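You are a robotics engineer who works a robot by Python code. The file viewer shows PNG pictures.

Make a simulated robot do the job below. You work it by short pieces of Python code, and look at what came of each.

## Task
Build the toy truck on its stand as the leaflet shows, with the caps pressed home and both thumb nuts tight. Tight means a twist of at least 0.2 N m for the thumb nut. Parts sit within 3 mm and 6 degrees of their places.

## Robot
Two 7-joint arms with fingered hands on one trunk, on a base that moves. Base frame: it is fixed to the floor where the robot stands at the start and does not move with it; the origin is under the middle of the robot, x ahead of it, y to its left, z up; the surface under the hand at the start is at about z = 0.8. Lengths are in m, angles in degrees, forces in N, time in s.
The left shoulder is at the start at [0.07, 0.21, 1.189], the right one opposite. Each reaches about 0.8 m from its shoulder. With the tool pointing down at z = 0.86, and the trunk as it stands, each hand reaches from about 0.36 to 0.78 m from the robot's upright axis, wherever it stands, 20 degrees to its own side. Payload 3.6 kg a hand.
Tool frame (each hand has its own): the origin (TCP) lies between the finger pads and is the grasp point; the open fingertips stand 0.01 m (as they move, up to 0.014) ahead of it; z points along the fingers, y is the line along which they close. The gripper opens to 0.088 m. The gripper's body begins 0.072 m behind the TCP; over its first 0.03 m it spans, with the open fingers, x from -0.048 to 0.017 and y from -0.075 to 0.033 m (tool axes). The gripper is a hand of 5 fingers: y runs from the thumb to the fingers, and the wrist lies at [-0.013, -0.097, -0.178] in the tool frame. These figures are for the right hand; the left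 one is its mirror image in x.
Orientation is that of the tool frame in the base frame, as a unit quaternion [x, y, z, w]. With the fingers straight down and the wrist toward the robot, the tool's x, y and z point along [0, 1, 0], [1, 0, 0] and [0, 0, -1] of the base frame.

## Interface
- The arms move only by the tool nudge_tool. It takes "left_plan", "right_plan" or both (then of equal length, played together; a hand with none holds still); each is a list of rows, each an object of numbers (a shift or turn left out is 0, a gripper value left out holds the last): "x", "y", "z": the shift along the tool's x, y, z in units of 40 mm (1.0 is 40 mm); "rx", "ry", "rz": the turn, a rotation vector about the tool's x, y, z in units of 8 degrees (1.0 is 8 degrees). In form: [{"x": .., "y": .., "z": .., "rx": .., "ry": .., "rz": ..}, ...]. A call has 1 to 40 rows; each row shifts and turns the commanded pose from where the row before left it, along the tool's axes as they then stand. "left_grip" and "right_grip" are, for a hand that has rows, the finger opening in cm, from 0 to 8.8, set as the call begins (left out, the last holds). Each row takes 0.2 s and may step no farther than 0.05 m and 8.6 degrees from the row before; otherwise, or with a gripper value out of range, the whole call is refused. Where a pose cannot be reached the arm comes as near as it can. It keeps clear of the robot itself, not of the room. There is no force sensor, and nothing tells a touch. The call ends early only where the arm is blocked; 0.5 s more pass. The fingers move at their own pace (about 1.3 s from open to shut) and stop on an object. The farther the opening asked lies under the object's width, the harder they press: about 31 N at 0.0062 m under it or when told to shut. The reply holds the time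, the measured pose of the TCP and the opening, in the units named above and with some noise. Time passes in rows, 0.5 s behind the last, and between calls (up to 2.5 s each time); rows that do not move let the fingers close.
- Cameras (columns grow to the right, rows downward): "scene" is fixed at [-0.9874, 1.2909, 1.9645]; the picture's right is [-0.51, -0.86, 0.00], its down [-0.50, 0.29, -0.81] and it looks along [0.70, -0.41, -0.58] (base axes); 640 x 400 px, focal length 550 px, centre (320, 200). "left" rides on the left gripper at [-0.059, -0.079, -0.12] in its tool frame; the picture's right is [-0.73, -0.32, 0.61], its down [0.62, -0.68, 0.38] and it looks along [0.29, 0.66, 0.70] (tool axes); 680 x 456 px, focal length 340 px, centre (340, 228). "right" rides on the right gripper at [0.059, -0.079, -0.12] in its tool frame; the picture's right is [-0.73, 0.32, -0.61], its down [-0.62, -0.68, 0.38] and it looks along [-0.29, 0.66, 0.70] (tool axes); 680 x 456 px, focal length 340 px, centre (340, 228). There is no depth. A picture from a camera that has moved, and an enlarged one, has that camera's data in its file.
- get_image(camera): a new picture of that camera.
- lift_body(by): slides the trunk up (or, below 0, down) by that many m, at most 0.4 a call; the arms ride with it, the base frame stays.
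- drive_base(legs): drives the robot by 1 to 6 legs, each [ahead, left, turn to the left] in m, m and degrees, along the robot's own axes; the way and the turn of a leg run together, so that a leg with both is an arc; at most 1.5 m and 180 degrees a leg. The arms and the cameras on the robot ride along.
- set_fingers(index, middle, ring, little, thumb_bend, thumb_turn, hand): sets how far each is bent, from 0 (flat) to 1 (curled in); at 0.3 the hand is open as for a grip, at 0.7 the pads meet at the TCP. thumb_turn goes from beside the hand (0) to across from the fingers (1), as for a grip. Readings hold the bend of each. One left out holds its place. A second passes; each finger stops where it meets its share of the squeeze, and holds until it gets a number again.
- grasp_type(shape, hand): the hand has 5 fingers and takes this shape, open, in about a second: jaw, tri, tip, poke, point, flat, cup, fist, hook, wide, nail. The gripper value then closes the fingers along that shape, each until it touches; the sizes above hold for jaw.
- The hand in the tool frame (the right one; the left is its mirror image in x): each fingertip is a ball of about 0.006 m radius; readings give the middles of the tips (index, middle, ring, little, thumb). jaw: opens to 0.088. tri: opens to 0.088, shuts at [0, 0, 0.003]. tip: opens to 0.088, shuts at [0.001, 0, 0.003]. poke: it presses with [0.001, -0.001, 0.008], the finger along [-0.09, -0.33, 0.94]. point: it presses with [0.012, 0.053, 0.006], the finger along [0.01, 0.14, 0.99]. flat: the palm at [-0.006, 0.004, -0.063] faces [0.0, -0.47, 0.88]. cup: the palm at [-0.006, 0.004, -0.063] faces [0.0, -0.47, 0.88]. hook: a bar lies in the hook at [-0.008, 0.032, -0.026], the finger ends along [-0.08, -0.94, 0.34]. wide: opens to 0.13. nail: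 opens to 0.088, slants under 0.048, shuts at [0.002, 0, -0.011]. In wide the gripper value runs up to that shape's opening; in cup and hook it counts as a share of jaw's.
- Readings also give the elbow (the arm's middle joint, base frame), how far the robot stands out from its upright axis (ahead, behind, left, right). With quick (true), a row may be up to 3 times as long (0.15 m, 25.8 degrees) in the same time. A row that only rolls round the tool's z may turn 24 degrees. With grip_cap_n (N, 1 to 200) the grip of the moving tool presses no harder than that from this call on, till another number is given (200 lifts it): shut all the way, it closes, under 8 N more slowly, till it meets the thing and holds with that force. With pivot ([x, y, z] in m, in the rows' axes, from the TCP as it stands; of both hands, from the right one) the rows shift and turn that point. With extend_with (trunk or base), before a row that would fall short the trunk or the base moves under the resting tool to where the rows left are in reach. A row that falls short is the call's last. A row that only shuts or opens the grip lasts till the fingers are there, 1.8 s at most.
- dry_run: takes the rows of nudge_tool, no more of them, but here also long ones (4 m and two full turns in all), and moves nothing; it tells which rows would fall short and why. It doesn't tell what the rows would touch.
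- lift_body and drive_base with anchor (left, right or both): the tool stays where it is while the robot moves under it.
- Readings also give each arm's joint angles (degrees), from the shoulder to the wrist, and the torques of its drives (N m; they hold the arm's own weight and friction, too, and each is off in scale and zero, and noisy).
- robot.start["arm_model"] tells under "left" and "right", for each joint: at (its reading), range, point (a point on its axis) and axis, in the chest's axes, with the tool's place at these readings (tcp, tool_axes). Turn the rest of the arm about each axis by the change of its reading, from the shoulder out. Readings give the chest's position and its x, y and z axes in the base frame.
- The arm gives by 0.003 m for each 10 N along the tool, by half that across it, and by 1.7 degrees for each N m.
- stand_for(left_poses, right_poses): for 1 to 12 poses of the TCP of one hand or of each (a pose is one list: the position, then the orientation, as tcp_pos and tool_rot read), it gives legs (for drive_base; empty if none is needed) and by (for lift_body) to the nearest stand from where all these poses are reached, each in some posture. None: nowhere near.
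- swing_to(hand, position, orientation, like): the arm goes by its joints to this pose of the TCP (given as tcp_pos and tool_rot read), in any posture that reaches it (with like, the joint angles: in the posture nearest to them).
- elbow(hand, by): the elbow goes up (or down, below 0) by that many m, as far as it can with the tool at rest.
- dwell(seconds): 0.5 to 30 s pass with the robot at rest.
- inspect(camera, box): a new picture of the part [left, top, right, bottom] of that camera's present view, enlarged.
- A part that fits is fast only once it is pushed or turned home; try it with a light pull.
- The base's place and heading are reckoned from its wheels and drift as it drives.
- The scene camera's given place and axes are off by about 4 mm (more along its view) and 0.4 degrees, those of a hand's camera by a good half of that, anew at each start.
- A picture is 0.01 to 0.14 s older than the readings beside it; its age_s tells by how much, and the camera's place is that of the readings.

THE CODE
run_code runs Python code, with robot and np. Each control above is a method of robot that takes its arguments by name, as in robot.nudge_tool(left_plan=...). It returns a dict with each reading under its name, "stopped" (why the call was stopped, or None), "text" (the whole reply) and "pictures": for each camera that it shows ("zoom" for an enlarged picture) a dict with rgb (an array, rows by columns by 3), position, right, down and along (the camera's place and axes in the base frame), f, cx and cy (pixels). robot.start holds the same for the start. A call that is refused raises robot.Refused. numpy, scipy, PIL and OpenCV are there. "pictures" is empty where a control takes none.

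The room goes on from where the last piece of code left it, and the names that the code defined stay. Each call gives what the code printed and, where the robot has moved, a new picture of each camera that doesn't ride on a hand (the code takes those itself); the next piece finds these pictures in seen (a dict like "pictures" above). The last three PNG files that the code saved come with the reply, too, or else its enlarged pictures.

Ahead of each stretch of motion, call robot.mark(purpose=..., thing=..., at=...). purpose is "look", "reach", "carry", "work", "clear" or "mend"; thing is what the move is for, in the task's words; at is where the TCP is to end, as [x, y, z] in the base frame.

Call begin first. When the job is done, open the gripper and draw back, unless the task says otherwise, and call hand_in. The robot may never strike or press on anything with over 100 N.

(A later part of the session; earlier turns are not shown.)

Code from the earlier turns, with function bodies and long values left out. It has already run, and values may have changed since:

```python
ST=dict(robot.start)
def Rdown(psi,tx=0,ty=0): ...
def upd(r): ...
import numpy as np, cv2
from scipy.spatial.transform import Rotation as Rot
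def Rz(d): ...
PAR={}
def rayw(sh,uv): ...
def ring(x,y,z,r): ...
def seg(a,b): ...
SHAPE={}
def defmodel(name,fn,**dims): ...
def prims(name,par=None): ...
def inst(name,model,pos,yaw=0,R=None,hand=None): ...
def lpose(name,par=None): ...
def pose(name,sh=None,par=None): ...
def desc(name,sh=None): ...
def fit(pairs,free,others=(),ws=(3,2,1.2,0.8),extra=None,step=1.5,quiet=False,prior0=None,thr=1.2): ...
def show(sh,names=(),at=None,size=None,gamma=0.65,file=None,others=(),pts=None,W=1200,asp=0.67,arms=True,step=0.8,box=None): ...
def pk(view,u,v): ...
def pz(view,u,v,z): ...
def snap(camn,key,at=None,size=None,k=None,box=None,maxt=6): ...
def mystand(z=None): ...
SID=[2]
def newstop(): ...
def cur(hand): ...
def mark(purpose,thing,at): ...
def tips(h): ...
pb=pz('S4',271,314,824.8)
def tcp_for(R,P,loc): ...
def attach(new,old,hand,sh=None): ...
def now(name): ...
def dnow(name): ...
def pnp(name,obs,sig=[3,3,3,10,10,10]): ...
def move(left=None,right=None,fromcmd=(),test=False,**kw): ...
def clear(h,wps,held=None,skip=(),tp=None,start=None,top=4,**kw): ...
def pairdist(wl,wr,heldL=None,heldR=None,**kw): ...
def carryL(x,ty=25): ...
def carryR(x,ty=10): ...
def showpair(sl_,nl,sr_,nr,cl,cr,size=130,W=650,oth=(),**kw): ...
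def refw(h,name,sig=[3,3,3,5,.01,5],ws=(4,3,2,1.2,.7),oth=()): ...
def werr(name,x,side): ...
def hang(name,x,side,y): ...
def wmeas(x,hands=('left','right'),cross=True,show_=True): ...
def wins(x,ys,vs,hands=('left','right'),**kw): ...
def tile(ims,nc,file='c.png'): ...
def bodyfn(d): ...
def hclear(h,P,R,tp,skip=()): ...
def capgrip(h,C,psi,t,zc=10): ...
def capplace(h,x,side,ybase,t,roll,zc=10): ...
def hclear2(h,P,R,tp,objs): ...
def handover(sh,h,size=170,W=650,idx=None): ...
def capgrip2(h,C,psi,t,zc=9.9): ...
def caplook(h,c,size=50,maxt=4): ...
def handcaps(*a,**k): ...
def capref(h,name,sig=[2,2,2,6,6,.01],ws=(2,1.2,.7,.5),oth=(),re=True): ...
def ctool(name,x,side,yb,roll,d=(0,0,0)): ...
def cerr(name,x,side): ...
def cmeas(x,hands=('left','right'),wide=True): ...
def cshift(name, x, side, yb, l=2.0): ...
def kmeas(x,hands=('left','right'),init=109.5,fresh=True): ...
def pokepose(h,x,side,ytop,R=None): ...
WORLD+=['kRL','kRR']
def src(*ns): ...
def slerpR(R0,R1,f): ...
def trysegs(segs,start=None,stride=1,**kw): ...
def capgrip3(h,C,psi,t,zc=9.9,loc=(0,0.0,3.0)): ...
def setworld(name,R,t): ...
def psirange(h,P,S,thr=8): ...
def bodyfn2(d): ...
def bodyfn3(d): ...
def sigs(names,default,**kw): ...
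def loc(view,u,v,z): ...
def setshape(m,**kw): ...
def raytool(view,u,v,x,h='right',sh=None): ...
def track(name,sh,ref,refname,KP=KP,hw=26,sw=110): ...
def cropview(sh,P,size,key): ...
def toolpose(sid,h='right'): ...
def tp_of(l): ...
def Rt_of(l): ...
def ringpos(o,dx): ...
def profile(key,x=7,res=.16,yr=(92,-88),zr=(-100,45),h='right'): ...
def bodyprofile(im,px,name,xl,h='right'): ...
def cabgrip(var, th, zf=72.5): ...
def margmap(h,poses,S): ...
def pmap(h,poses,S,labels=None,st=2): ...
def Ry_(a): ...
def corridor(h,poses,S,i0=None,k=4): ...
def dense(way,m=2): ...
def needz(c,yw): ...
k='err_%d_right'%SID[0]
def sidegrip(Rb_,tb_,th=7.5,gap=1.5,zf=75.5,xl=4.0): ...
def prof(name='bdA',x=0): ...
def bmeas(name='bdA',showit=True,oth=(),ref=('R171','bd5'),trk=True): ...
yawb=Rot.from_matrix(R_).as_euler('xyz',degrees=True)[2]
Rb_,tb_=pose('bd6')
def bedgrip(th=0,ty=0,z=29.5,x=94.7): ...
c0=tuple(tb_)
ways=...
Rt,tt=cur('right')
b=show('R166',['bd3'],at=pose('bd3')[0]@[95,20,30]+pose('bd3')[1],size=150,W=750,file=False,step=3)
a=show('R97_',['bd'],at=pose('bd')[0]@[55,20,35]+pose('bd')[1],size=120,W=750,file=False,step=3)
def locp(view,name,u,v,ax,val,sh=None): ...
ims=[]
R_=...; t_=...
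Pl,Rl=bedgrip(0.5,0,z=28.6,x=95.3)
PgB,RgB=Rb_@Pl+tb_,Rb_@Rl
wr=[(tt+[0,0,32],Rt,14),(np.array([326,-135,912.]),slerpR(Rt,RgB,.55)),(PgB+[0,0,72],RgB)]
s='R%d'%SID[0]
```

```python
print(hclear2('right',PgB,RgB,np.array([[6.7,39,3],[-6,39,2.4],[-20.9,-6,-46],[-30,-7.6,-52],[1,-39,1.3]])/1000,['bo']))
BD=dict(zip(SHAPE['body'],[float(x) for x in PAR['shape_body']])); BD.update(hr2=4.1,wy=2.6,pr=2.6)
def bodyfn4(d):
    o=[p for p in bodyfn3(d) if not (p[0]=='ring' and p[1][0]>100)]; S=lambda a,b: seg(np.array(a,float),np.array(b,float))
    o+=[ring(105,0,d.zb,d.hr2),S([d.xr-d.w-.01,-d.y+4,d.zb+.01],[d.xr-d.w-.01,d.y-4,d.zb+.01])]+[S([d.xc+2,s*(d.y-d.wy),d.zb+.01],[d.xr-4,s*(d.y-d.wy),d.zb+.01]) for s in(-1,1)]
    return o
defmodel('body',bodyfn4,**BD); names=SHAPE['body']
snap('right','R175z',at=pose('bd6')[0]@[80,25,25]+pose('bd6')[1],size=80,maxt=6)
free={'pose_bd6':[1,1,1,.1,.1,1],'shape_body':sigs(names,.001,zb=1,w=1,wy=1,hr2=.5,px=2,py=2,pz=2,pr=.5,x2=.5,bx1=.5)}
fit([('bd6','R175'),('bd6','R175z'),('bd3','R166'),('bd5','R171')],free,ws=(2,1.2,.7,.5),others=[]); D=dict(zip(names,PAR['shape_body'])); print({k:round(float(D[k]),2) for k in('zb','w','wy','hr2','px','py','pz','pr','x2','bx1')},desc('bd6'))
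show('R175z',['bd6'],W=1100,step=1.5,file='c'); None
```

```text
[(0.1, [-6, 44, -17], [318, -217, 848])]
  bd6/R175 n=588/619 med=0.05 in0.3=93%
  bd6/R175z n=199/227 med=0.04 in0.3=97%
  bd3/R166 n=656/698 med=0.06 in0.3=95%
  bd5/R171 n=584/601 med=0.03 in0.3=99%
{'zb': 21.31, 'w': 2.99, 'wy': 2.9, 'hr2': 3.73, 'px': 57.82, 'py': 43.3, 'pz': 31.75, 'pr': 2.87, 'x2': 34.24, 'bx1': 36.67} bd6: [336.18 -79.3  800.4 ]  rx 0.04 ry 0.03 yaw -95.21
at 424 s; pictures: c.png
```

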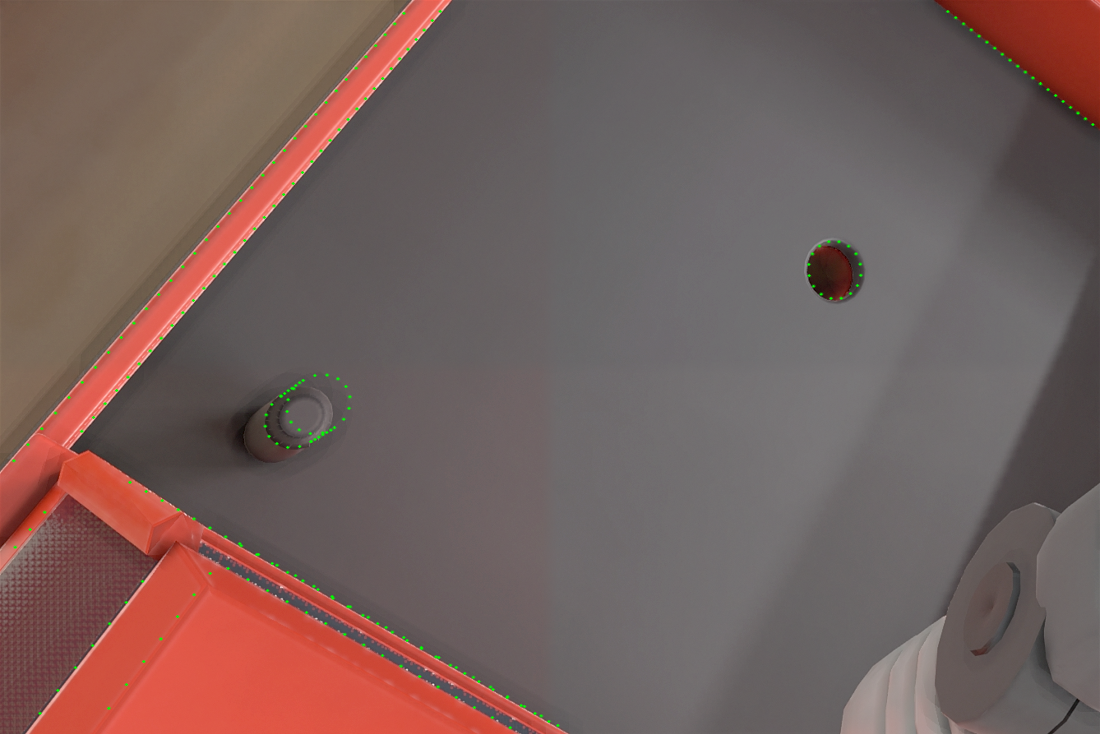

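```python
pb=locp('R175z','bd6',272,432,2,21.3); print(pb,locp('R175z','bd6',305,415,0,pb[0]),locp('R175z','bd6',305,415,1,pb[1]))
setshape('body',px=pb[0],py=pb[1],pr=2.5,hr2=4.0)
fit([('bd6','R175z')],{'shape_body':sigs(names,.001,px=1,py=1,pz=2,pr=.3)},ws=(1,.7,.5),others=[]); D=dict(zip(names,PAR['shape_body'])); print({k:round(float(D[k]),2) for k in('px','py','pz','pr')})
Rb_,tb_=pose('bd6'); Pl,Rl=bedgrip(0.5,0,z=28.7,x=95.0); PgB,RgB=Rb_@Pl+tb_,Rb_@Rl
mark('reach','red body',PgB)
move(right=[(PgB+[0,0,25],RgB,16),(PgB,RgB,9)],rg=64,cap=200)
s='R%d'%SID[0]; snap('right',s,box=[60,60,680,456],maxt=12); k='err_%d_right'%SID[0]
fit([('bd6',s)],{k:[.05,.05,.05,2,2,2]},ws=(3,2,1.2,.7),others=['bd6']); print(PAR[k].round(2)); print(((tips('right')-tb_)@Rb_).round(1).tolist())
show(s,['bd6'],W=1200,step=3,file='c'); None
```

```text
Traceback (most recent call last):
  File "code300", line 1, in <module>
    pb=locp('R175z','bd6',272,432,2,21.3); print(pb,locp('R175z','bd6',305,415,0,pb[0]),locp('R175z','bd6',305,415,1,pb[1]))
  File "code297", line 2, in locp
    sh_,uv=pk(view,u,v); t0,d=rayw(sh_,uv); R,t=pose(name,sh_); t0=R.T@(t0-t); d=R.T@d; return (t0+d*(val-t0[ax])/d[ax]).round(2)
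           ~~^^^^^^^^^^
KeyError: 'R175z'
at 424 s; pictures: none, as the robot has not moved
```

```python
pb=locp('c','bd6',272,432,2,21.3); print(pb,locp('c','bd6',305,415,0,pb[0]),locp('c','bd6',305,415,1,pb[1]))
setshape('body',px=pb[0],py=pb[1],pr=2.5,hr2=4.0)
fit([('bd6','R175z')],{'shape_body':sigs(names,.001,px=1,py=1,pz=2,pr=.3)},ws=(1,.7,.5),others=[]); D=dict(zip(names,PAR['shape_body'])); print({k:round(float(D[k]),2) for k in('px','py','pz','pr')})
Rb_,tb_=pose('bd6'); Pl,Rl=bedgrip(0.5,0,z=28.7,x=95.0); PgB,RgB=Rb_@Pl+tb_,Rb_@Rl
mark('reach','red body',PgB)
move(right=[(PgB+[0,0,25],RgB,16),(PgB,RgB,9)],rg=64,cap=200)
s='R%d'%SID[0]; snap('right',s,box=[60,60,680,456],maxt=12); k='err_%d_right'%SID[0]
fit([('bd6',s)],{k:[.05,.05,.05,2,2,2]},ws=(3,2,1.2,.7),others=['bd6']); print(PAR[k].round(2)); print(((tips('right')-tb_)@Rb_).round(1).tolist())
show(s,['bd6'],W=1200,step=3,file='c'); None
```

```text
[55.65 44.43 21.3 ] [55.65 44.03 34.98] [54.69 44.43 39.48]
  bd6/R175z n=211/229 med=0.06 in0.3=96%
{'px': 55.53, 'py': 44.25, 'pz': 32.02, 'pr': 2.69}
right rows 8 at [ 328.  -175.3  830.9] off [ 0.4 -1.4 -0.5] deg [-0.56  0.29 -0.29] w 62.5 q [-12.8, 12.5, 54.5, 72.8, -15.6, -55.0, 63.8]
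stop 176 t 426.4 chest z 1.398
  bd6/R176 n=272/389 med=0.16 in0.3=72%
[ 0.01  0.03 -0.06 -0.54  1.05 -0.17]
right tips tool [[7.1, 37.6, 2.9], [-7.0, 37.9, 3.8], [-20.6, -6.1, -46.5], [-0.1, -38.7, 2.2]] bend [0.41, 0.41, 0.95, 0.96, 0.42, 0.99]
[[133.0, 6.8, 27.5], [133.2, -7.3, 26.6], [89.1, -20.4, 77.0], [88.1, -31.3, 82.3], [56.7, 0.0, 28.1]]
at 426 s; pictures: scene, c.png
```

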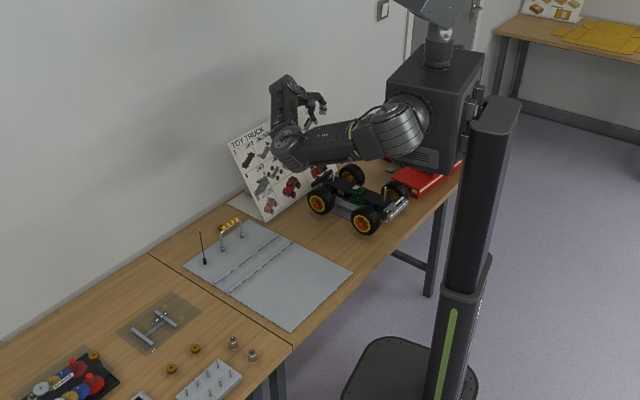

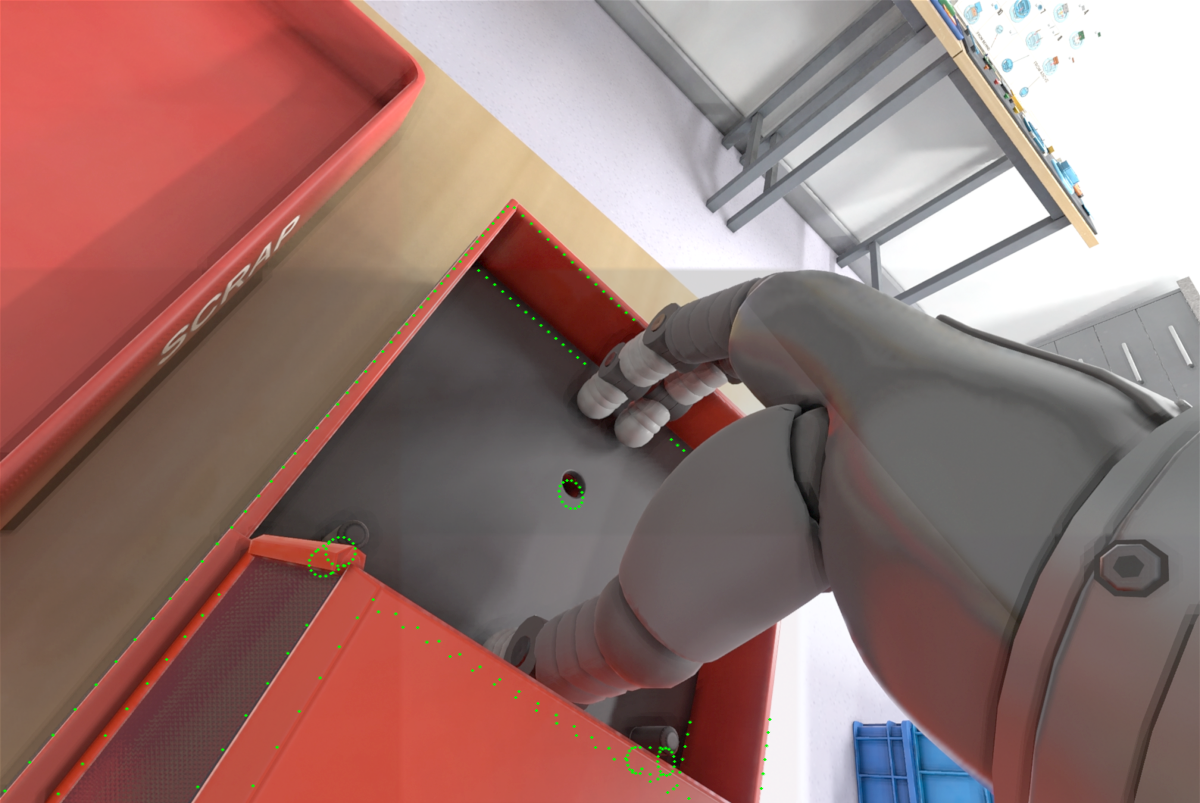

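```python
PAR[k][:]=0
pnp('bd6',[('c',572,484,(105,0,D['zb'])),('c',513,199,(150,62,D['h'])),('c',477,262,(147,59,D['zb'])),('c',352,533,(D['px'],D['py'],D['pz'])),('c',671,741,(D['px'],-D['py'],D['pz']))],sig=[5,5,1,.2,.2,3]); print(desc('bd6'))
fit([('bd6',s)],{'pose_bd6':[3,3,1,.2,.2,3]},ws=(1.5,1,.7,.5),others=['bd6']); print(desc('bd6')); Rb_,tb_=pose('bd6'); print(((tips('right')-tb_)@Rb_).round(1).tolist())
show(s,['bd6'],W=1200,step=3,file='c'); None
```

```text
pnp rms 0.29
bd6: [335.9  -84.57 799.73]  rx -0.16 ry 0.28 yaw -95.12
  bd6/R176 n=335/399 med=0.04 in0.3=92%
bd6: [335.92 -84.16 800.66]  rx 0.01 ry 0.39 yaw -94.83
right tips tool [[7.1, 37.6, 2.9], [-7.0, 37.9, 3.8], [-20.6, -6.1, -46.5], [-0.1, -38.7, 2.2]] bend [0.41, 0.41, 0.95, 0.96, 0.42, 0.99]
[[129.0, 6.4, 28.2], [129.2, -7.7, 27.4], [84.6, -20.6, 77.4], [83.6, -31.5, 82.7], [52.6, 0.1, 28.3]]
at 426 s; pictures: c.png
```

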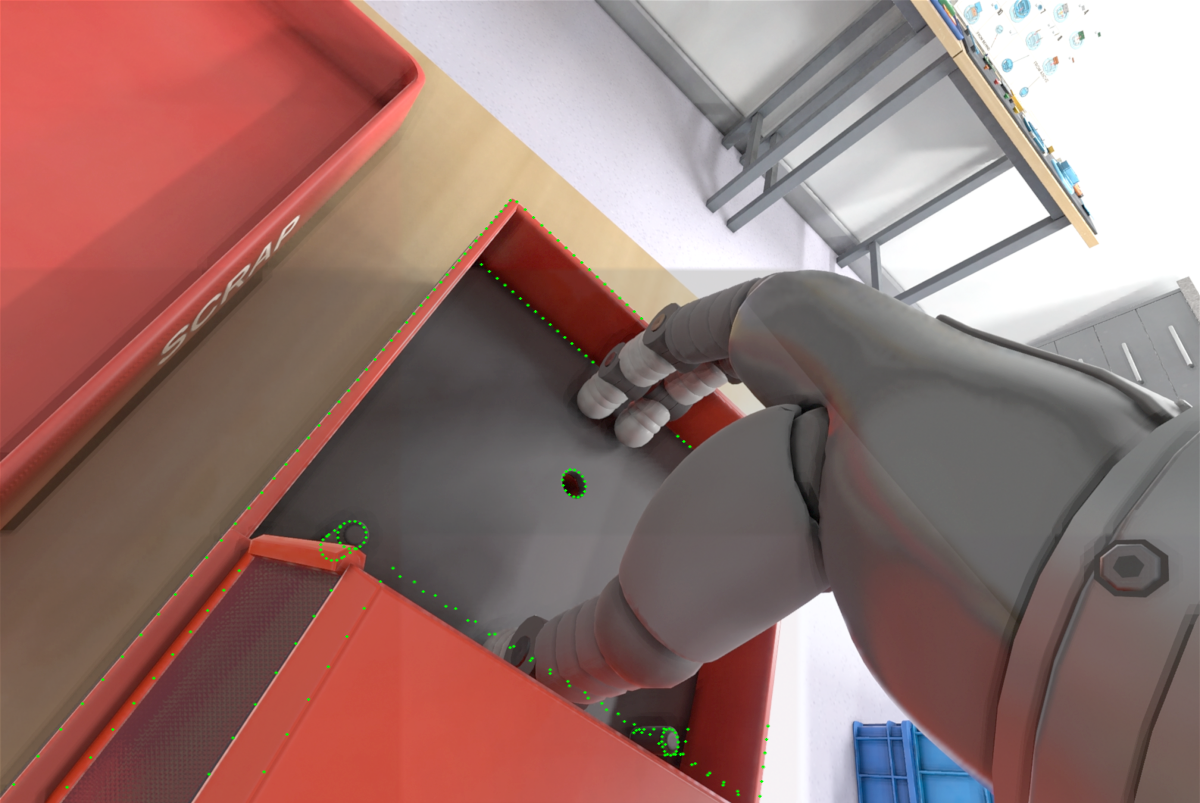

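```python
move(right=[],rg=74,n=0)
attach('bdA','bd6','right','R176')
KP3=np.array([(105,0,D['zb']),(150,62,D['h']),(147,59,D['zb']),(D['px'],-D['py'],D['pz']),(D['bx0'],D['wy0'],D['wz0']),(D['bx1'],D['wy1'],D['wz1']),(D['px'],D['py'],D['pz'])],float)
def bmeas(name='bdA',showit=True,oth=(),ref=('R176','bd6'),trk=True):
    s='R%d'%SID[0]; snap('right',s,box=[60,60,500,456],maxt=12); R0,t0=lpose(name); R0=R0.copy(); t0=t0.copy()
    if trk: track(name,s,*ref,KP=KP3,hw=20,sw=70)
    fit([(name,s)],{'pose_'+name:[3,3,3,3,3,3]},ws=(1.5,1.0,.7,.5),others=[name]+list(oth)); R1,t1=lpose(name); c=np.array([95,0,30.])
    print('in hand: grip point moved',(R1@c+t1-R0@c-t0).round(2),'turn',np.degrees(Rot.from_matrix(R1@R0.T).as_rotvec()).round(2),'t',ST['t']); print(dnow(name))
    R_,t_=now(name); Rt,tt=cur('right'); print('tips',((np.array(ST['right_fingertips'])*1000@Rt.T+tt-t_)@R_).round(1)[[0,1,4]].tolist(),ST['right_bend'])
    print('corners z',[round(float((R_@np.array(c)+t_)[2]),1) for c in ([-150,62,0],[-150,-62,0],[150,62,0],[150,-62,0])])
    if showit: tile([show(s,[name],W=900,step=3,file=False)],1)
    return s
s=bmeas(); tips('right'); print(ST['right_joint torques'])
```

```text
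right rows 1 at [ 327.8 -175.4  831.6] off [-0.1 -0.   0.7] deg [-0.12 -0.1  -0.11] w 75.0 q [-12.7, 12.5, 54.5, 72.9, -15.8, -55.2, 63.9]
stop 177 t 427.5 chest z 1.3979
track 7 res px [0.6 0.4 7.2 0.  0.3 0.4 5.4]
  bdA/R177 n=336/399 med=0.05 in0.3=96%
in hand: grip point moved [ 0.11  1.64 -0.04] turn [ 0.14  0.16 -0.36] t 427.5
bdA: [335.37 -85.68 800.94] rx 0.16 ry 0.53 yaw -94.48
tips [[133.0, 5.7, 29.3], [132.2, -8.4, 27.9], [47.7, 0.3, 28.0]] [0.37, 0.37, 0.95, 0.96, 0.35, 0.98]
corners z [802.5, 802.1, 799.7, 799.4]
right tips tool [[7.0, 43.1, 2.7], [-7.1, 42.6, 4.1], [-20.6, -6.1, -46.5], [-0.1, -42.1, 3.0]] bend [0.37, 0.37, 0.95, 0.96, 0.35, 0.98]
[-0.68, 6.21, 1.28, 1.27, 0.11, 0.12, -0.07]
at 428 s; pictures: scene, c.png
```

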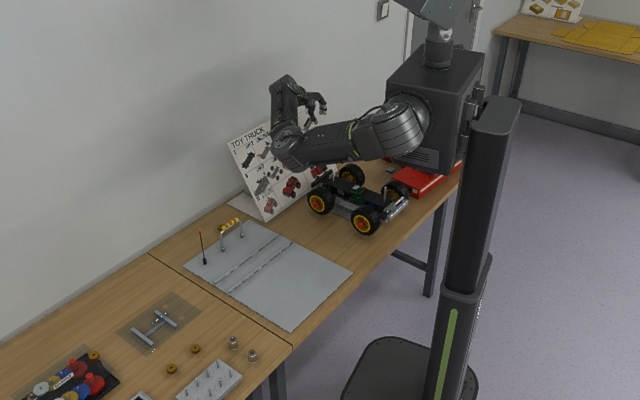

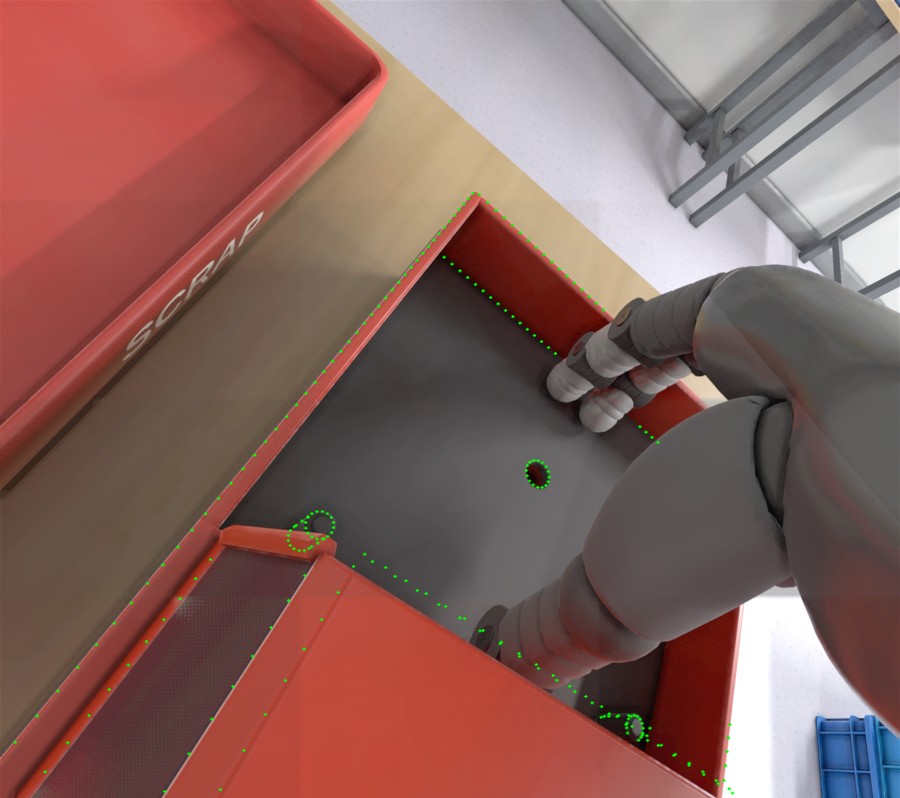

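```python
BD=dict(zip(SHAPE['body'],[float(x) for x in PAR['shape_body']]))
def bodyfn5(d):
    o=bodyfn4(d); return [p for p in o if not (p[0]=='seg' and abs(p[1][0]-d.bx0)<.01)]
print([p[0] for p in prims('body')], [p for p in prims('body') if p[0]=='seg'][:1])
move(right=[],rg=81,n=0)
s=bmeas(); tips('right'); print(ST['right_joint torques'])
```

```text
['obox', 'obox', 'obox', 'obox', 'obox', 'obox', 'obox', 'obox', 'obox', 'obox', 'seg', 'seg', 'seg', 'seg', 'seg', 'seg', 'seg', 'seg', 'seg', 'ring', 'cyl', 'cyl', 'cyl', 'seg', 'seg', 'seg', 'seg', 'seg', 'seg', 'seg', 'seg', 'ring', 'seg', 'seg', 'seg'] [('seg', array([ -0.003 , -61.869 ,  44.8904]), array([  0.    ,   0.    , 149.9868]), array([[ 0. ,  0. ,  1. ],
       [-0.8, -0.6,  0. ],
       [ 0.6, -0.8,  0. ]]))]
right rows 1 at [ 327.7 -176.7  831.7] off [-0.1 -1.3  0.1] deg [-0.33  0.19  0.14] w 77.1 q [-12.7, 12.4, 54.4, 72.9, -16.4, -55.0, 64.2]
stop 178 t 428.6 chest z 1.3979
track 7 res px [ 0.7  0.7  2.7  0.4  0.4  0.3 62.4]
  bdA/R178 n=336/391 med=0.05 in0.3=95%
in hand: grip point moved [-0.32 -0.35 -0.01] turn [ 0.43  0.04 -0.04] t 428.6
bdA: [334.63 -86.52 801.19] rx 0.05 ry 0.61 yaw -94.30
tips [[137.6, 6.2, 29.3], [133.2, -8.1, 28.0], [47.5, 1.4, 27.3]] [0.33, 0.36, 0.95, 0.96, 0.33, 1.0]
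corners z [802.9, 802.7, 799.6, 799.5]
right tips tool [[7.3, 47.3, 3.0], [-7.1, 43.2, 4.3], [-20.6, -6.1, -46.5], [0.7, -42.7, 3.3]] bend [0.33, 0.36, 0.95, 0.96, 0.33, 1.0]
[-0.65, 5.27, 1.06, 0.72, 0.33, -0.15, -0.12]
at 429 s; pictures: scene, c.png
```

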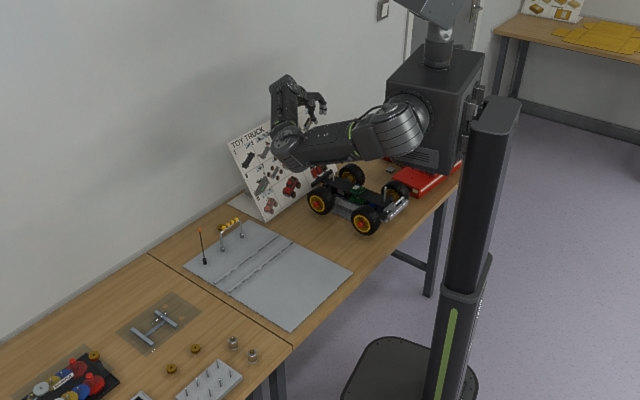

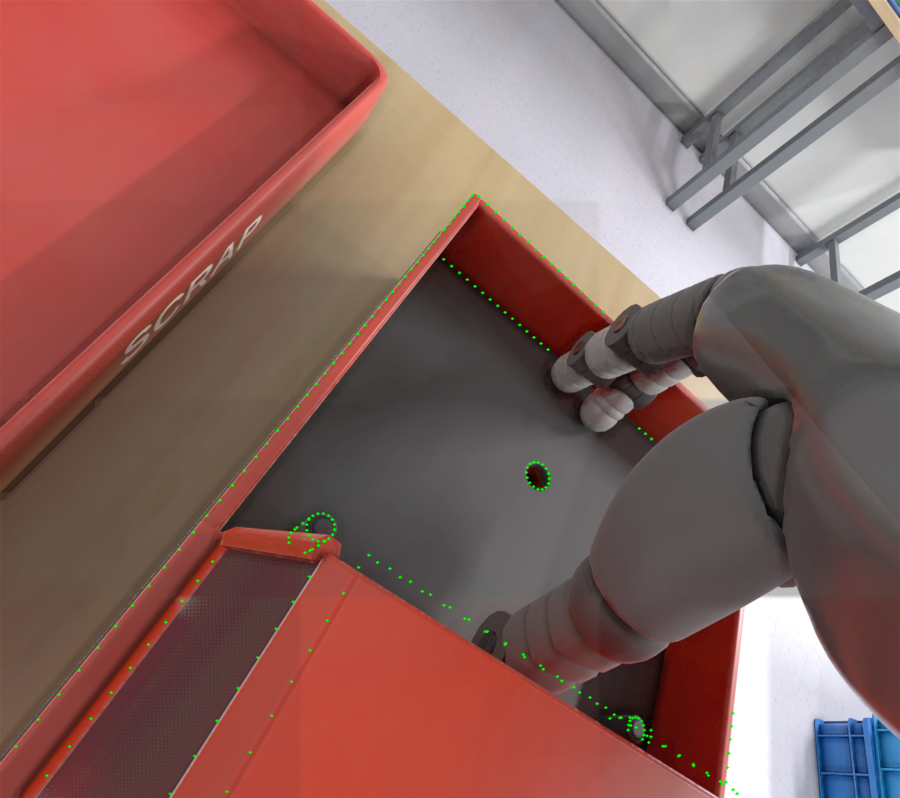

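```python
defmodel('body',bodyfn5,**BD)
Rt,tt=cur('right'); mark('carry','red body',Pl+[419,262,889])
move(right=[(tt+[0,0,13],Rt,4)],rg=85,pre=2,hold=1)
KP3=KP3[[0,1,3,4,5]]
s=bmeas(); tips('right'); print(ST['right_joint torques'])
```

```text
right rows 8 at [ 327.4 -174.9  842.1] off [-0.3  1.7 -2.5] deg [ 0.85 -0.16 -0.09] w 82.2 q [-13.6, 11.8, 54.9, 76.4, -14.5, -57.7, 62.5]
stop 179 t 432.0 chest z 1.3958
track 5 res px [1.  0.6 0.5 5.7 0.7]
  bdA/R179 n=338/395 med=0.05 in0.3=94%
in hand: grip point moved [ 0.15  1.09 -0.21] turn [-0.31  1.87 -1.44] t 432.0
bdA: [333.13 -85.53 812.62] rx 2.02 ry 1.10 yaw -92.91
tips [[136.6, 5.0, 28.7], [135.2, -9.2, 28.0], [48.3, 2.8, 26.9]] [0.32, 0.32, 0.95, 0.96, 0.32, 0.96]
corners z [817.7, 813.3, 811.9, 807.6]
right tips tool [[7.3, 47.3, 3.0], [-6.9, 46.5, 4.2], [-20.6, -6.1, -46.5], [1.1, -40.8, 3.7]] bend [0.32, 0.32, 0.95, 0.96, 0.32, 0.96]
[-0.39, 9.14, 1.8, 3.73, -0.32, 0.36, -0.04]
at 432 s; pictures: scene, c.png
```

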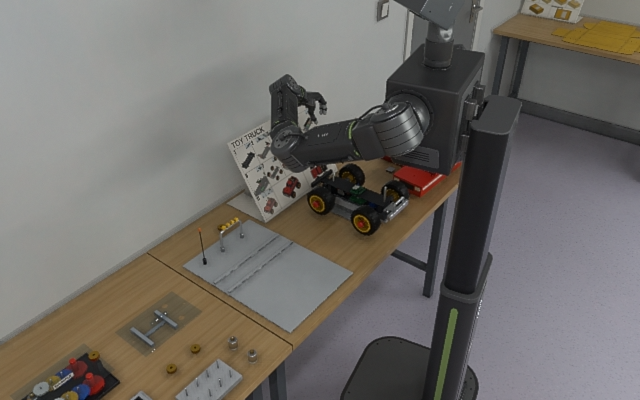

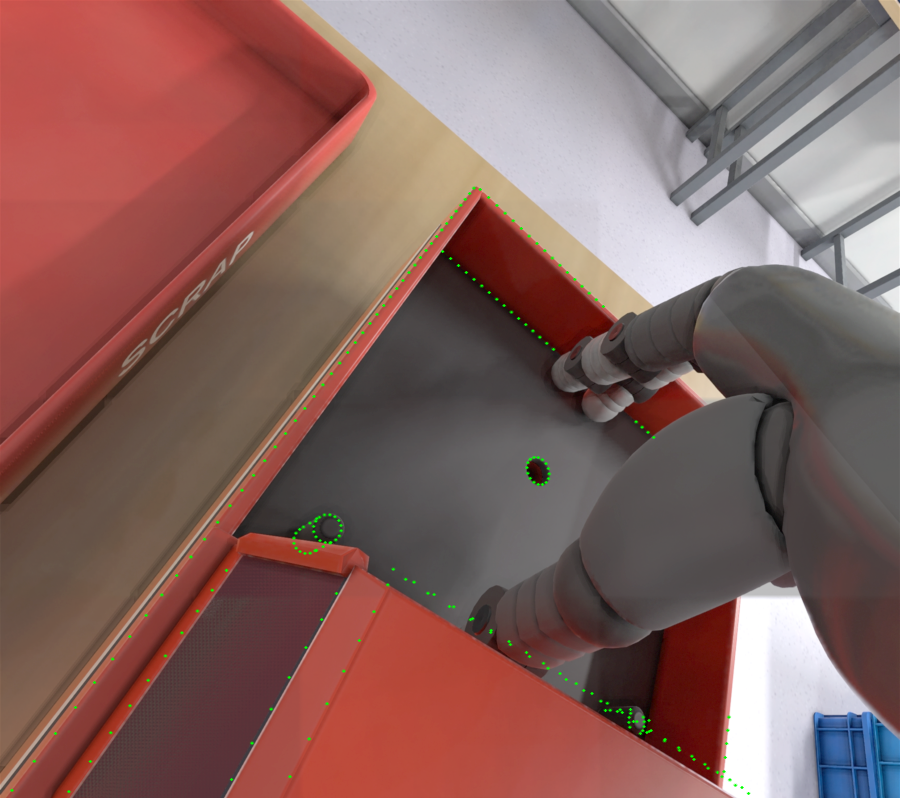

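```python
Rt,tt=cur('right'); PAR['pose_bdA']; inst('bdr','body',now('bdA')[1],R=now('bdA')[0])
move(right=[(tt+[0,0,25],Rt,4)])
s=bmeas(ref=('R179','bdr')); tips('right'); print(ST['right_joint torques'])
```

```text
right rows 8 at [ 327.  -174.8  866.9] off [-0.5  0.1 -0.3] deg [-0.08  0.02 -0.03] w 81.3 q [-15.0, 11.3, 55.8, 82.5, -12.7, -62.2, 60.3]
stop 180 t 434.3 chest z 1.3958
Traceback (most recent call last):
  File "code306", line 3, in <module>
    s=bmeas(ref=('R179','bdr')); tips('right'); print(ST['right_joint torques'])
  File "code303", line 6, in bmeas
    if trk: track(name,s,*ref,KP=KP3,hw=20,sw=70)
            ~~~~~^^^^^^^^^^^^^^^^^^^^^^^^^^^^^^^^
  File "code265", line 11, in track
    O=np.array(O); idx=O[:,0].astype(int); k='pose_'+name; p0=PAR[k].copy()
                       ~^^^^^
IndexError: too many indices for array: array is 1-dimensional, but 2 were indexed
at 434 s; pictures: scene, 2709_zoom.png, 2710_zoom.png, 2711_zoom.png
```

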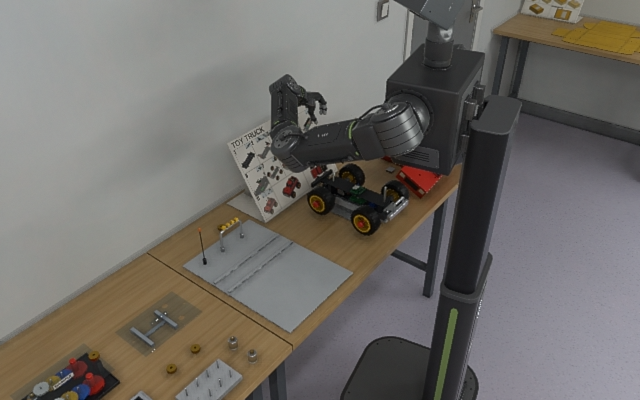

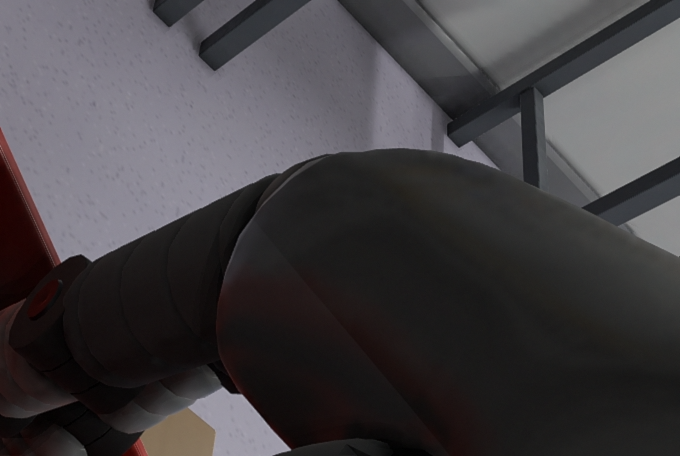

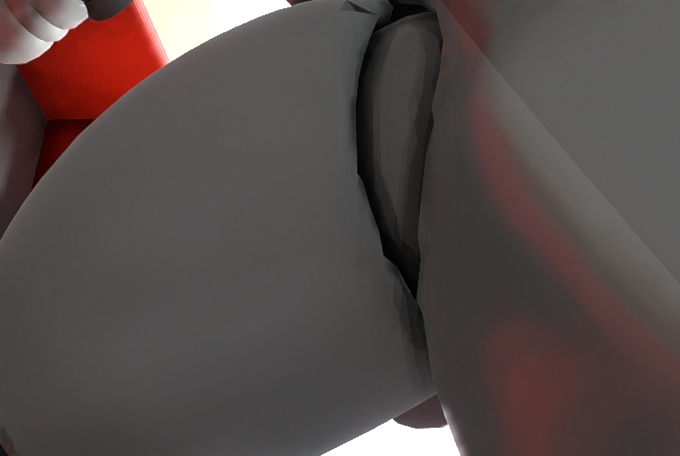

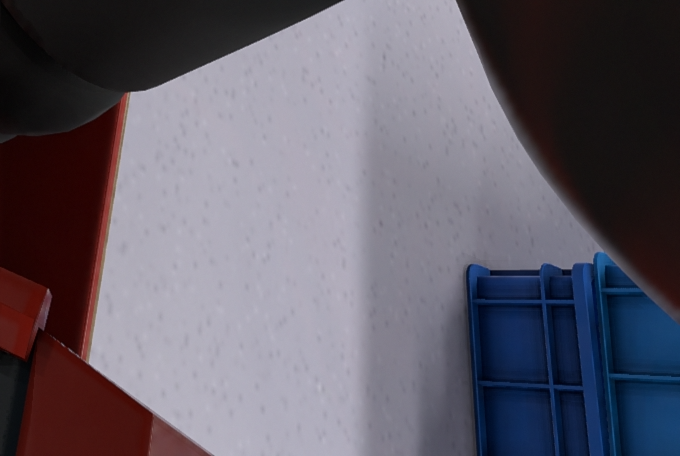

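```python
s='R180'; tips('right'); print(ST['right_joint torques'])
a=show(s+'_',[],W=1000,file=False,arms=False); snap('left','L180',at=[335,-85,850],size=340,maxt=4); b=show('L180',[],W=800,file=False,arms=False); tile([a,b],2)
```

```text
right tips tool [[7.3, 47.3, 3.0], [-6.8, 46.4, 4.3], [-20.6, -6.1, -46.5], [2.4, -42.8, 2.7]] bend [0.32, 0.33, 0.95, 0.96, 0.32, 0.96]
[-0.97, 8.6, 1.96, 4.37, -0.42, 0.35, -0.03]
at 434 s; pictures: c.png
```

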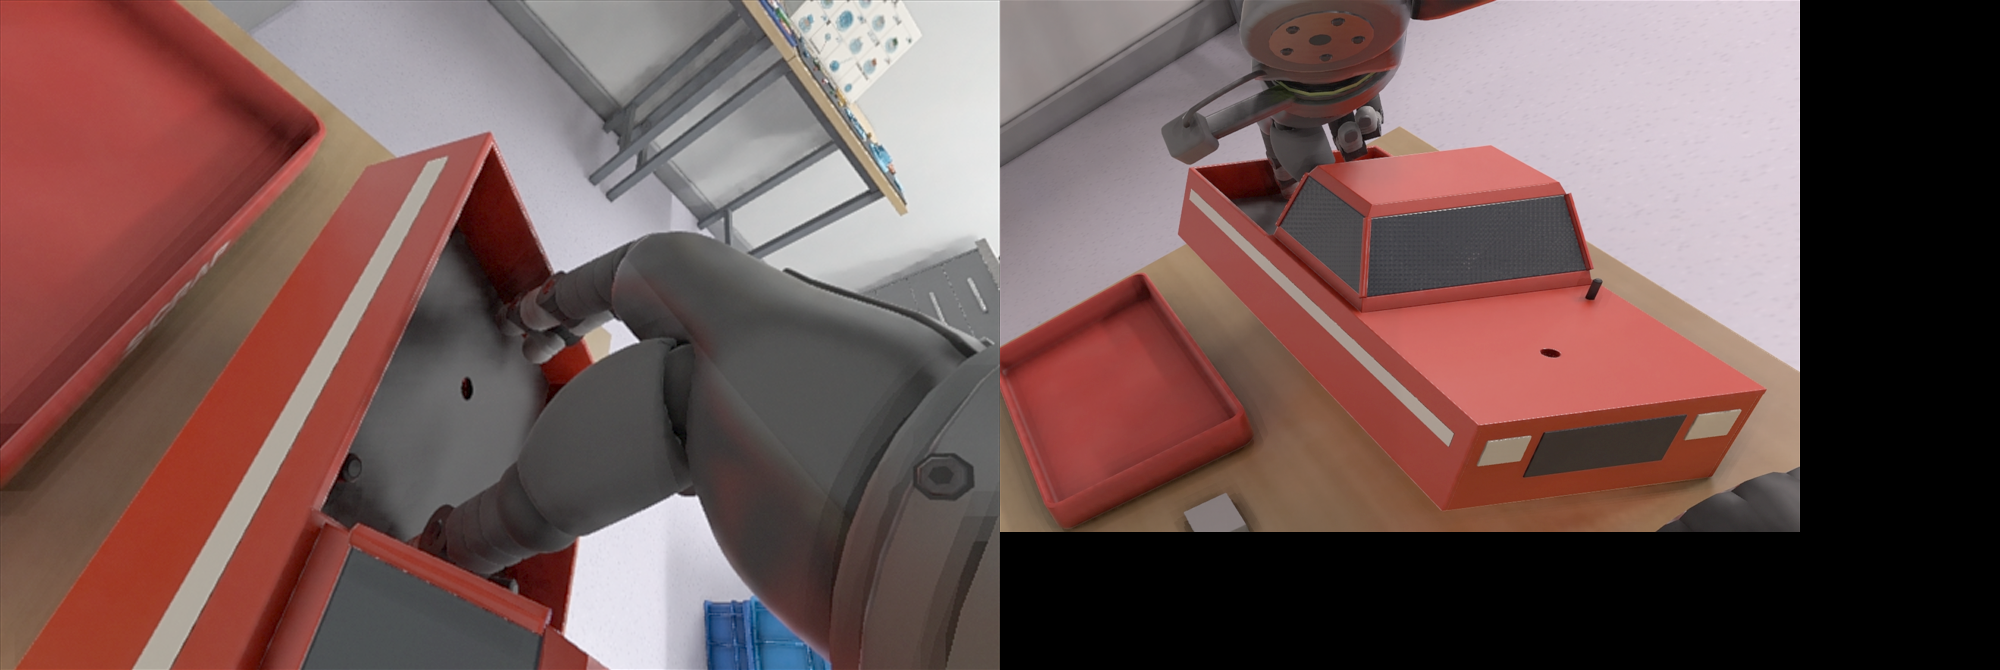

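```python
PAR['err_180_left'][:]=PAR['err_173_left']
pnp('bdA',[('L180',479,425,(-150,62,D['h'])),('L180',765,391,(-150,-62,D['h'])),('L180',445,510,(-150,62,0)),('L180',193,168,(150,62,D['h'])),('L180',550,353,(-105,0,D['h'])),('L180',178,235,(150,62,0)),('R180_',467,388,(105,0,D['zb'])),('R180_',490,131,(150,62,D['h'])),('R180_',366,166,(150,62,0))],sig=[30,30,30,60,60,60])
s=bmeas(trk=False,showit=False); tile([show('L180',['bdA'],W=800,file=False,step=4),show(s,['bdA'],W=700,file=False,step=3)],2)
```

```text
pnp rms 0.53
  bdA/R180 n=223/301 med=0.08 in0.3=78%
in hand: grip point moved [-0.89  0.63  0.86] turn [ 0.05 -0.71  0.39] t 434.3
bdA: [338.82 -86.57 832.69] rx 27.60 ry -2.35 yaw -87.69
tips [[136.7, -1.3, 29.3], [133.8, -14.1, 34.7], [46.9, 7.5, 29.7]] [0.32, 0.33, 0.95, 0.96, 0.32, 0.96]
corners z [855.2, 797.8, 867.5, 810.1]
at 434 s; pictures: c.png
```

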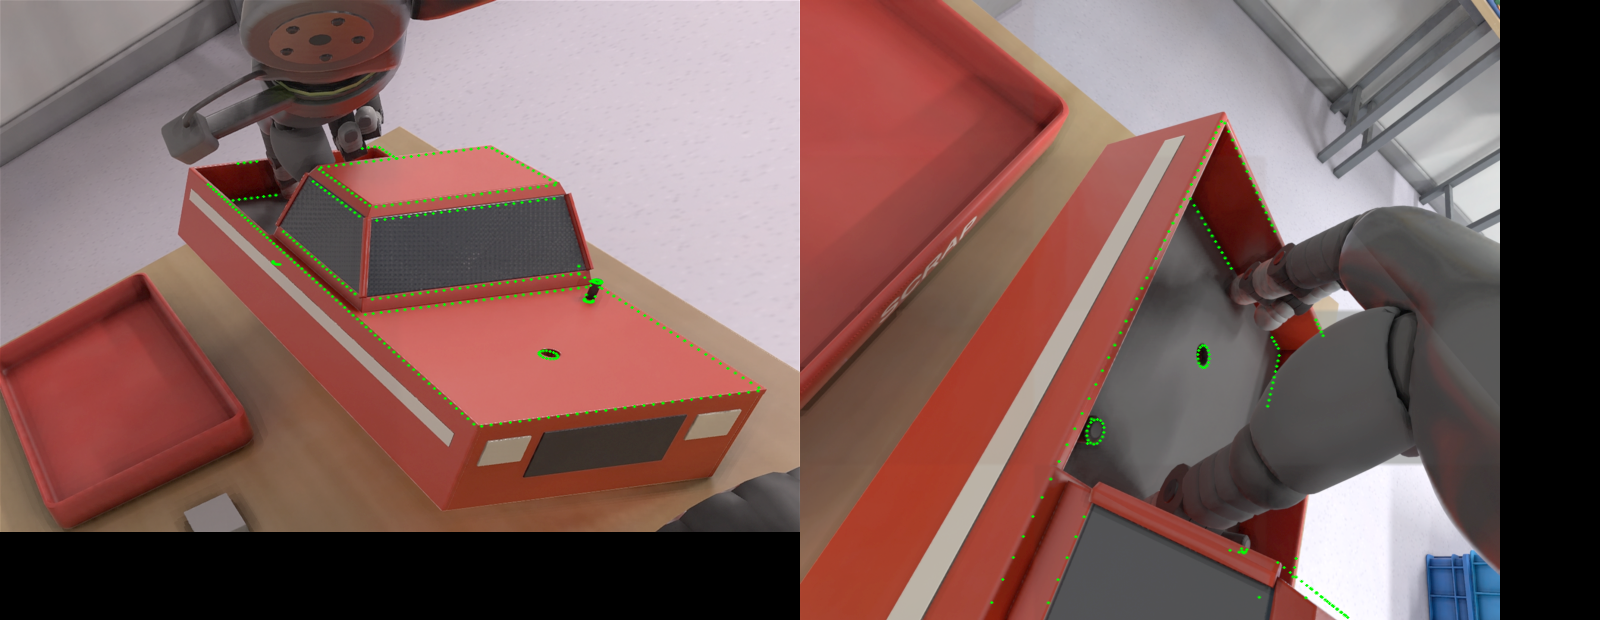

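```python
Rt,tt=cur('right'); mark('mend','red body',[327.5,-175,832.5])
move(right=[(np.array([327.5,-175,832.3]),Rt,5)])
inst('bdA','body',*[None],hand='right') if False else None
setworld('bdA',Rz(-93)@Rot.from_euler('x',1,degrees=True).as_matrix(),np.array([333,-86,801.5]))
s=bmeas(ref=('R179','bdr')); print(ST['right_joint torques'])
```

```text
right rows 9 at [ 328.2 -177.   839.3] off [ 0.7 -2.   7. ] deg [ 0.84 -0.29 -0.  ] w 86.4 q [-12.9, 12.9, 55.4, 74.3, -13.3, -57.0, 61.5]
stop 181 t 436.7 chest z 1.3979
Traceback (most recent call last):
  File "code309", line 5, in <module>
    s=bmeas(ref=('R179','bdr')); print(ST['right_joint torques'])
  File "code303", line 6, in bmeas
    if trk: track(name,s,*ref,KP=KP3,hw=20,sw=70)
            ~~~~~^^^^^^^^^^^^^^^^^^^^^^^^^^^^^^^^
  File "code265", line 11, in track
    O=np.array(O); idx=O[:,0].astype(int); k='pose_'+name; p0=PAR[k].copy()
                       ~^^^^^
IndexError: too many indices for array: array is 1-dimensional, but 2 were indexed
at 437 s; pictures: scene, 2745_zoom.png, 2746_zoom.png, 2747_zoom.png
```

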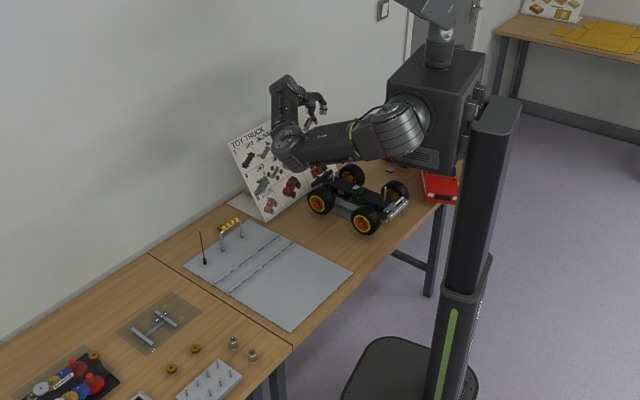

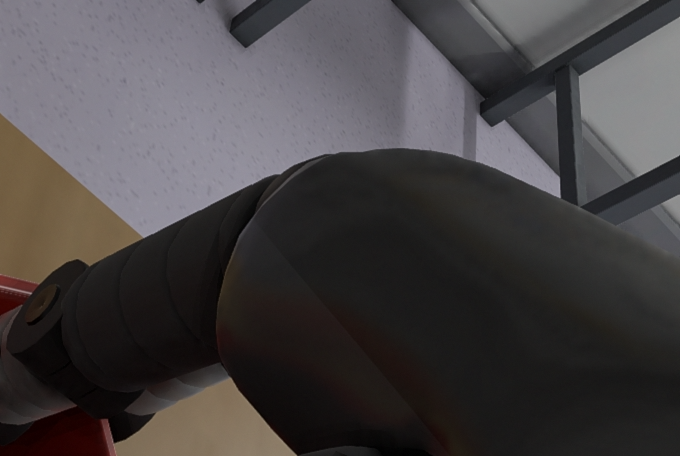

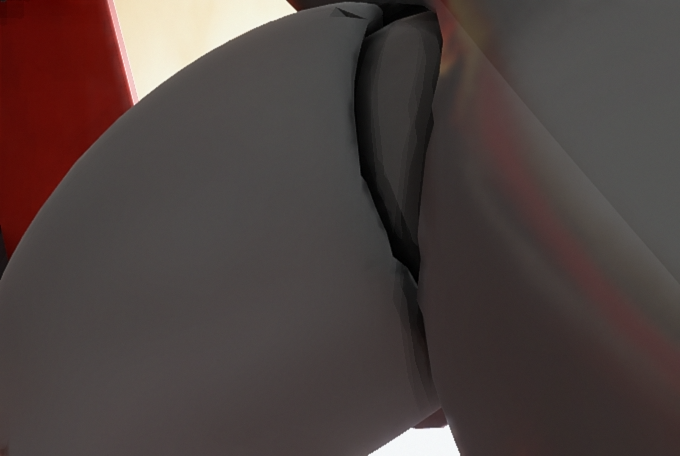

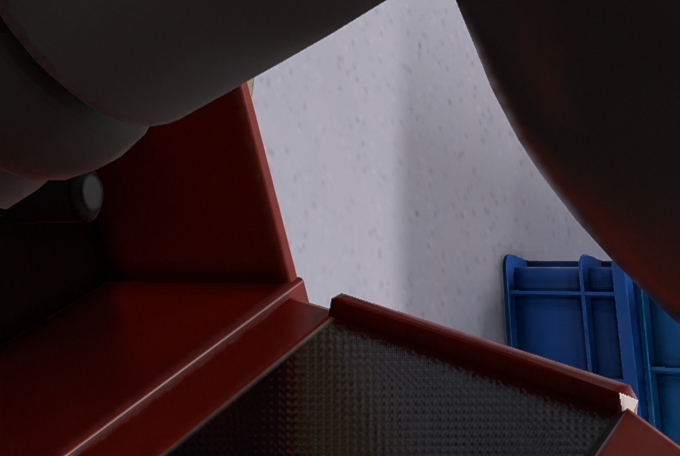

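```python
s='R181'; tips('right'); print(ST['right_joint torques'])
a=show(s+'_',[],W=900,file=False,arms=False); snap('left','L181',at=[300,-100,850],size=360,maxt=4); b=show('L181',[],W=900,file=False,arms=False); tile([a,b],2)
```

```text
right tips tool [[6.5, 46.6, 4.6], [-7.3, 49.7, 2.4], [-20.6, -6.1, -46.5], [-1.5, -52.2, 1.3]] bend [0.33, 0.3, 0.95, 0.96, 0.3, 0.98]
[0.23, 2.02, -1.55, -0.9, 0.91, -0.06, -0.21]
at 437 s; pictures: c.png
```

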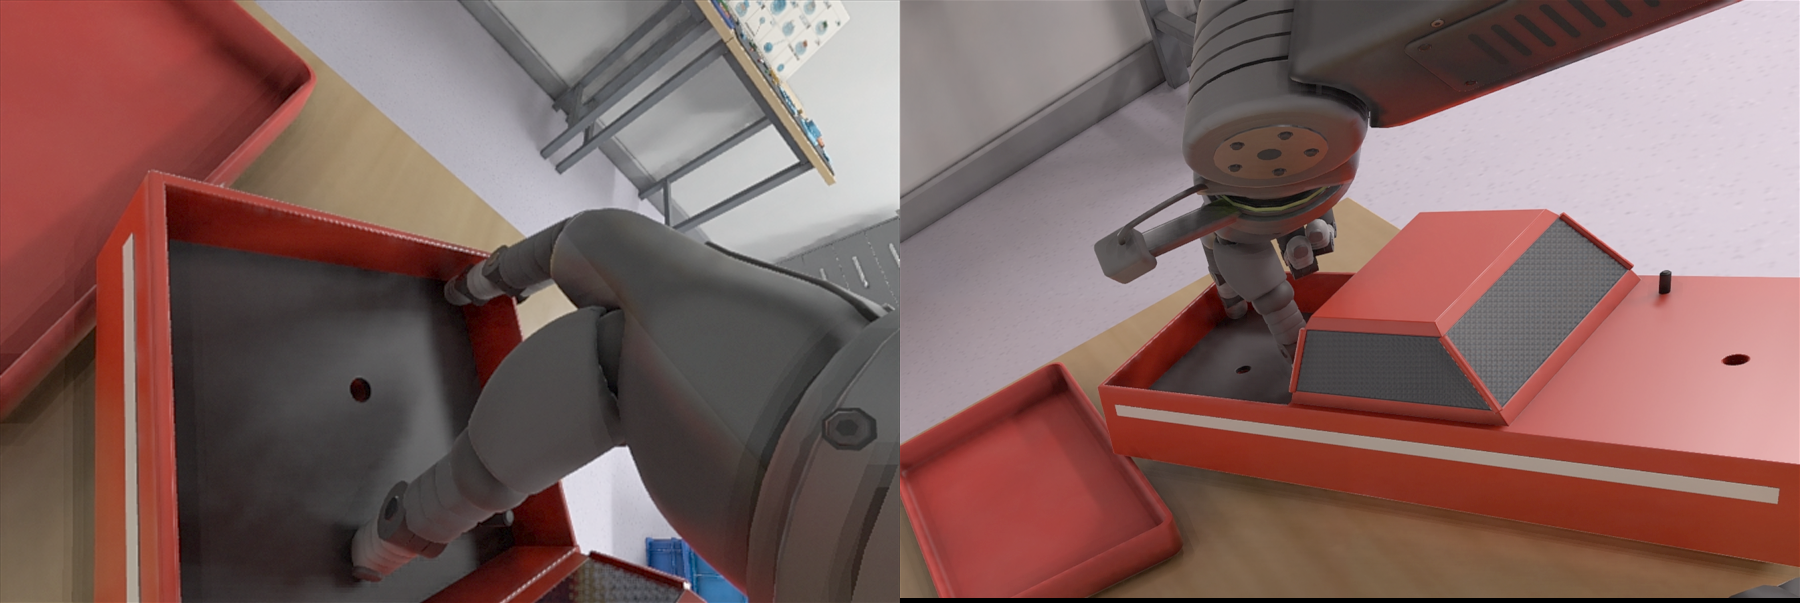

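```python
PAR['err_181_left'][:]=PAR['err_173_left']
inst('bd7','body',[285,-110,803],R=Rz(-55))
pnp('bd7',[('R181_',150,172,(150,62,D['h'])),('R181_',170,240,(147,59,D['zb'])),('R181_',360,389,(105,0,D['zb'])),('R181_',508,518,(D['px'],-D['py'],D['pz'])),('R181_',97,257,(150,62,0)),
 ('L181',199,387,(150,62,D['h'])),('L181',213,452,(150,62,0)),('L181',343,369,(105,0,D['zb'])),('L181',836,359,(-105,0,D['h'])),('L181',766,272,(D['ax'],D['ay'],D['az'])),('L181',537,322,(D['x1'],D['yr'],D['zr'])),('L181',649,210,(D['x1'],-D['yr'],D['zr'])),('L181',521,213,(D['x2'],-D['yr'],D['zr']))],sig=[50,50,50,60,60,60])
print(desc('bd7'))
fit([('bd7','R181'),('bd7','L181')],{'pose_bd7':[3,3,3,3,3,3],'err_181_left':[.2,.2,.2,1,1,1]},ws=(3,2,1.2,.7),others=['bd7']); print(desc('bd7')); R_,t_=pose('bd7')
print('corners',[(R_@np.array(c)+t_).round().tolist() for c in ([-150,62,0],[-150,-62,0],[150,62,0],[150,-62,0])],'COM',(R_@[0,0,40]+t_).round())
print(((tips('right')-t_)@R_).round(1).tolist()); print(prims('trayo'),pose('tray')[1])
# tray corners now and before
print('tray now',pz('R181_',314,73,820),pz('L181',159,364,820),pz('L181',272,525,820))
show('R166',[],W=1200,file=False); print('tray before',pz('R166',553,42,820),pz('R166',297,392,820))
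tile([show('R181',['bd7'],W=700,file=False,step=3),show('L181',['bd7'],W=900,file=False,step=3)],2)
```

```text
pnp rms 1.1
bd7: [292.99 -78.43 810.34]  rx 9.31 ry -2.45 yaw -54.00
  bd7/R181 n=233/245 med=0.11 in0.3=98%
  bd7/L181 n=936/961 med=0.12 in0.3=76%
bd7: [293.48 -80.23 807.66]  rx 8.73 ry -2.55 yaw -54.24
corners [[255.0, 78.0, 810.0], [156.0, 5.0, 792.0], [431.0, -166.0, 824.0], [332.0, -238.0, 805.0]] COM [288. -82. 847.]
right tips tool [[6.5, 46.6, 4.6], [-7.3, 49.7, 2.4], [-20.6, -6.1, -46.5], [-1.5, -52.2, 1.3]] bend [0.33, 0.3, 0.95, 0.96, 0.3, 0.98]
[[139.1, -50.5, 27.9], [132.4, -62.5, 32.2], [84.7, -28.6, 79.8], [77.2, -35.3, 86.5], [60.0, 9.3, 27.6]]
[('box', array([ 492.5, -156.5,  814. ]), array([67.5, 78.5, 14. ]), array([[1., 0., 0.],
       [0., 1., 0.],
       [0., 0., 1.]]))] [0. 0. 0.]
tray now [ 428.7189 -290.1631  820.    ] [ 427.4273 -285.8797  820.    ] [428.3553 -88.8937 820.    ]
tray before [ 428.0588 -290.2996  820.    ] [425.0092 -92.5801 820.    ]
at 437 s; pictures: c.png
```

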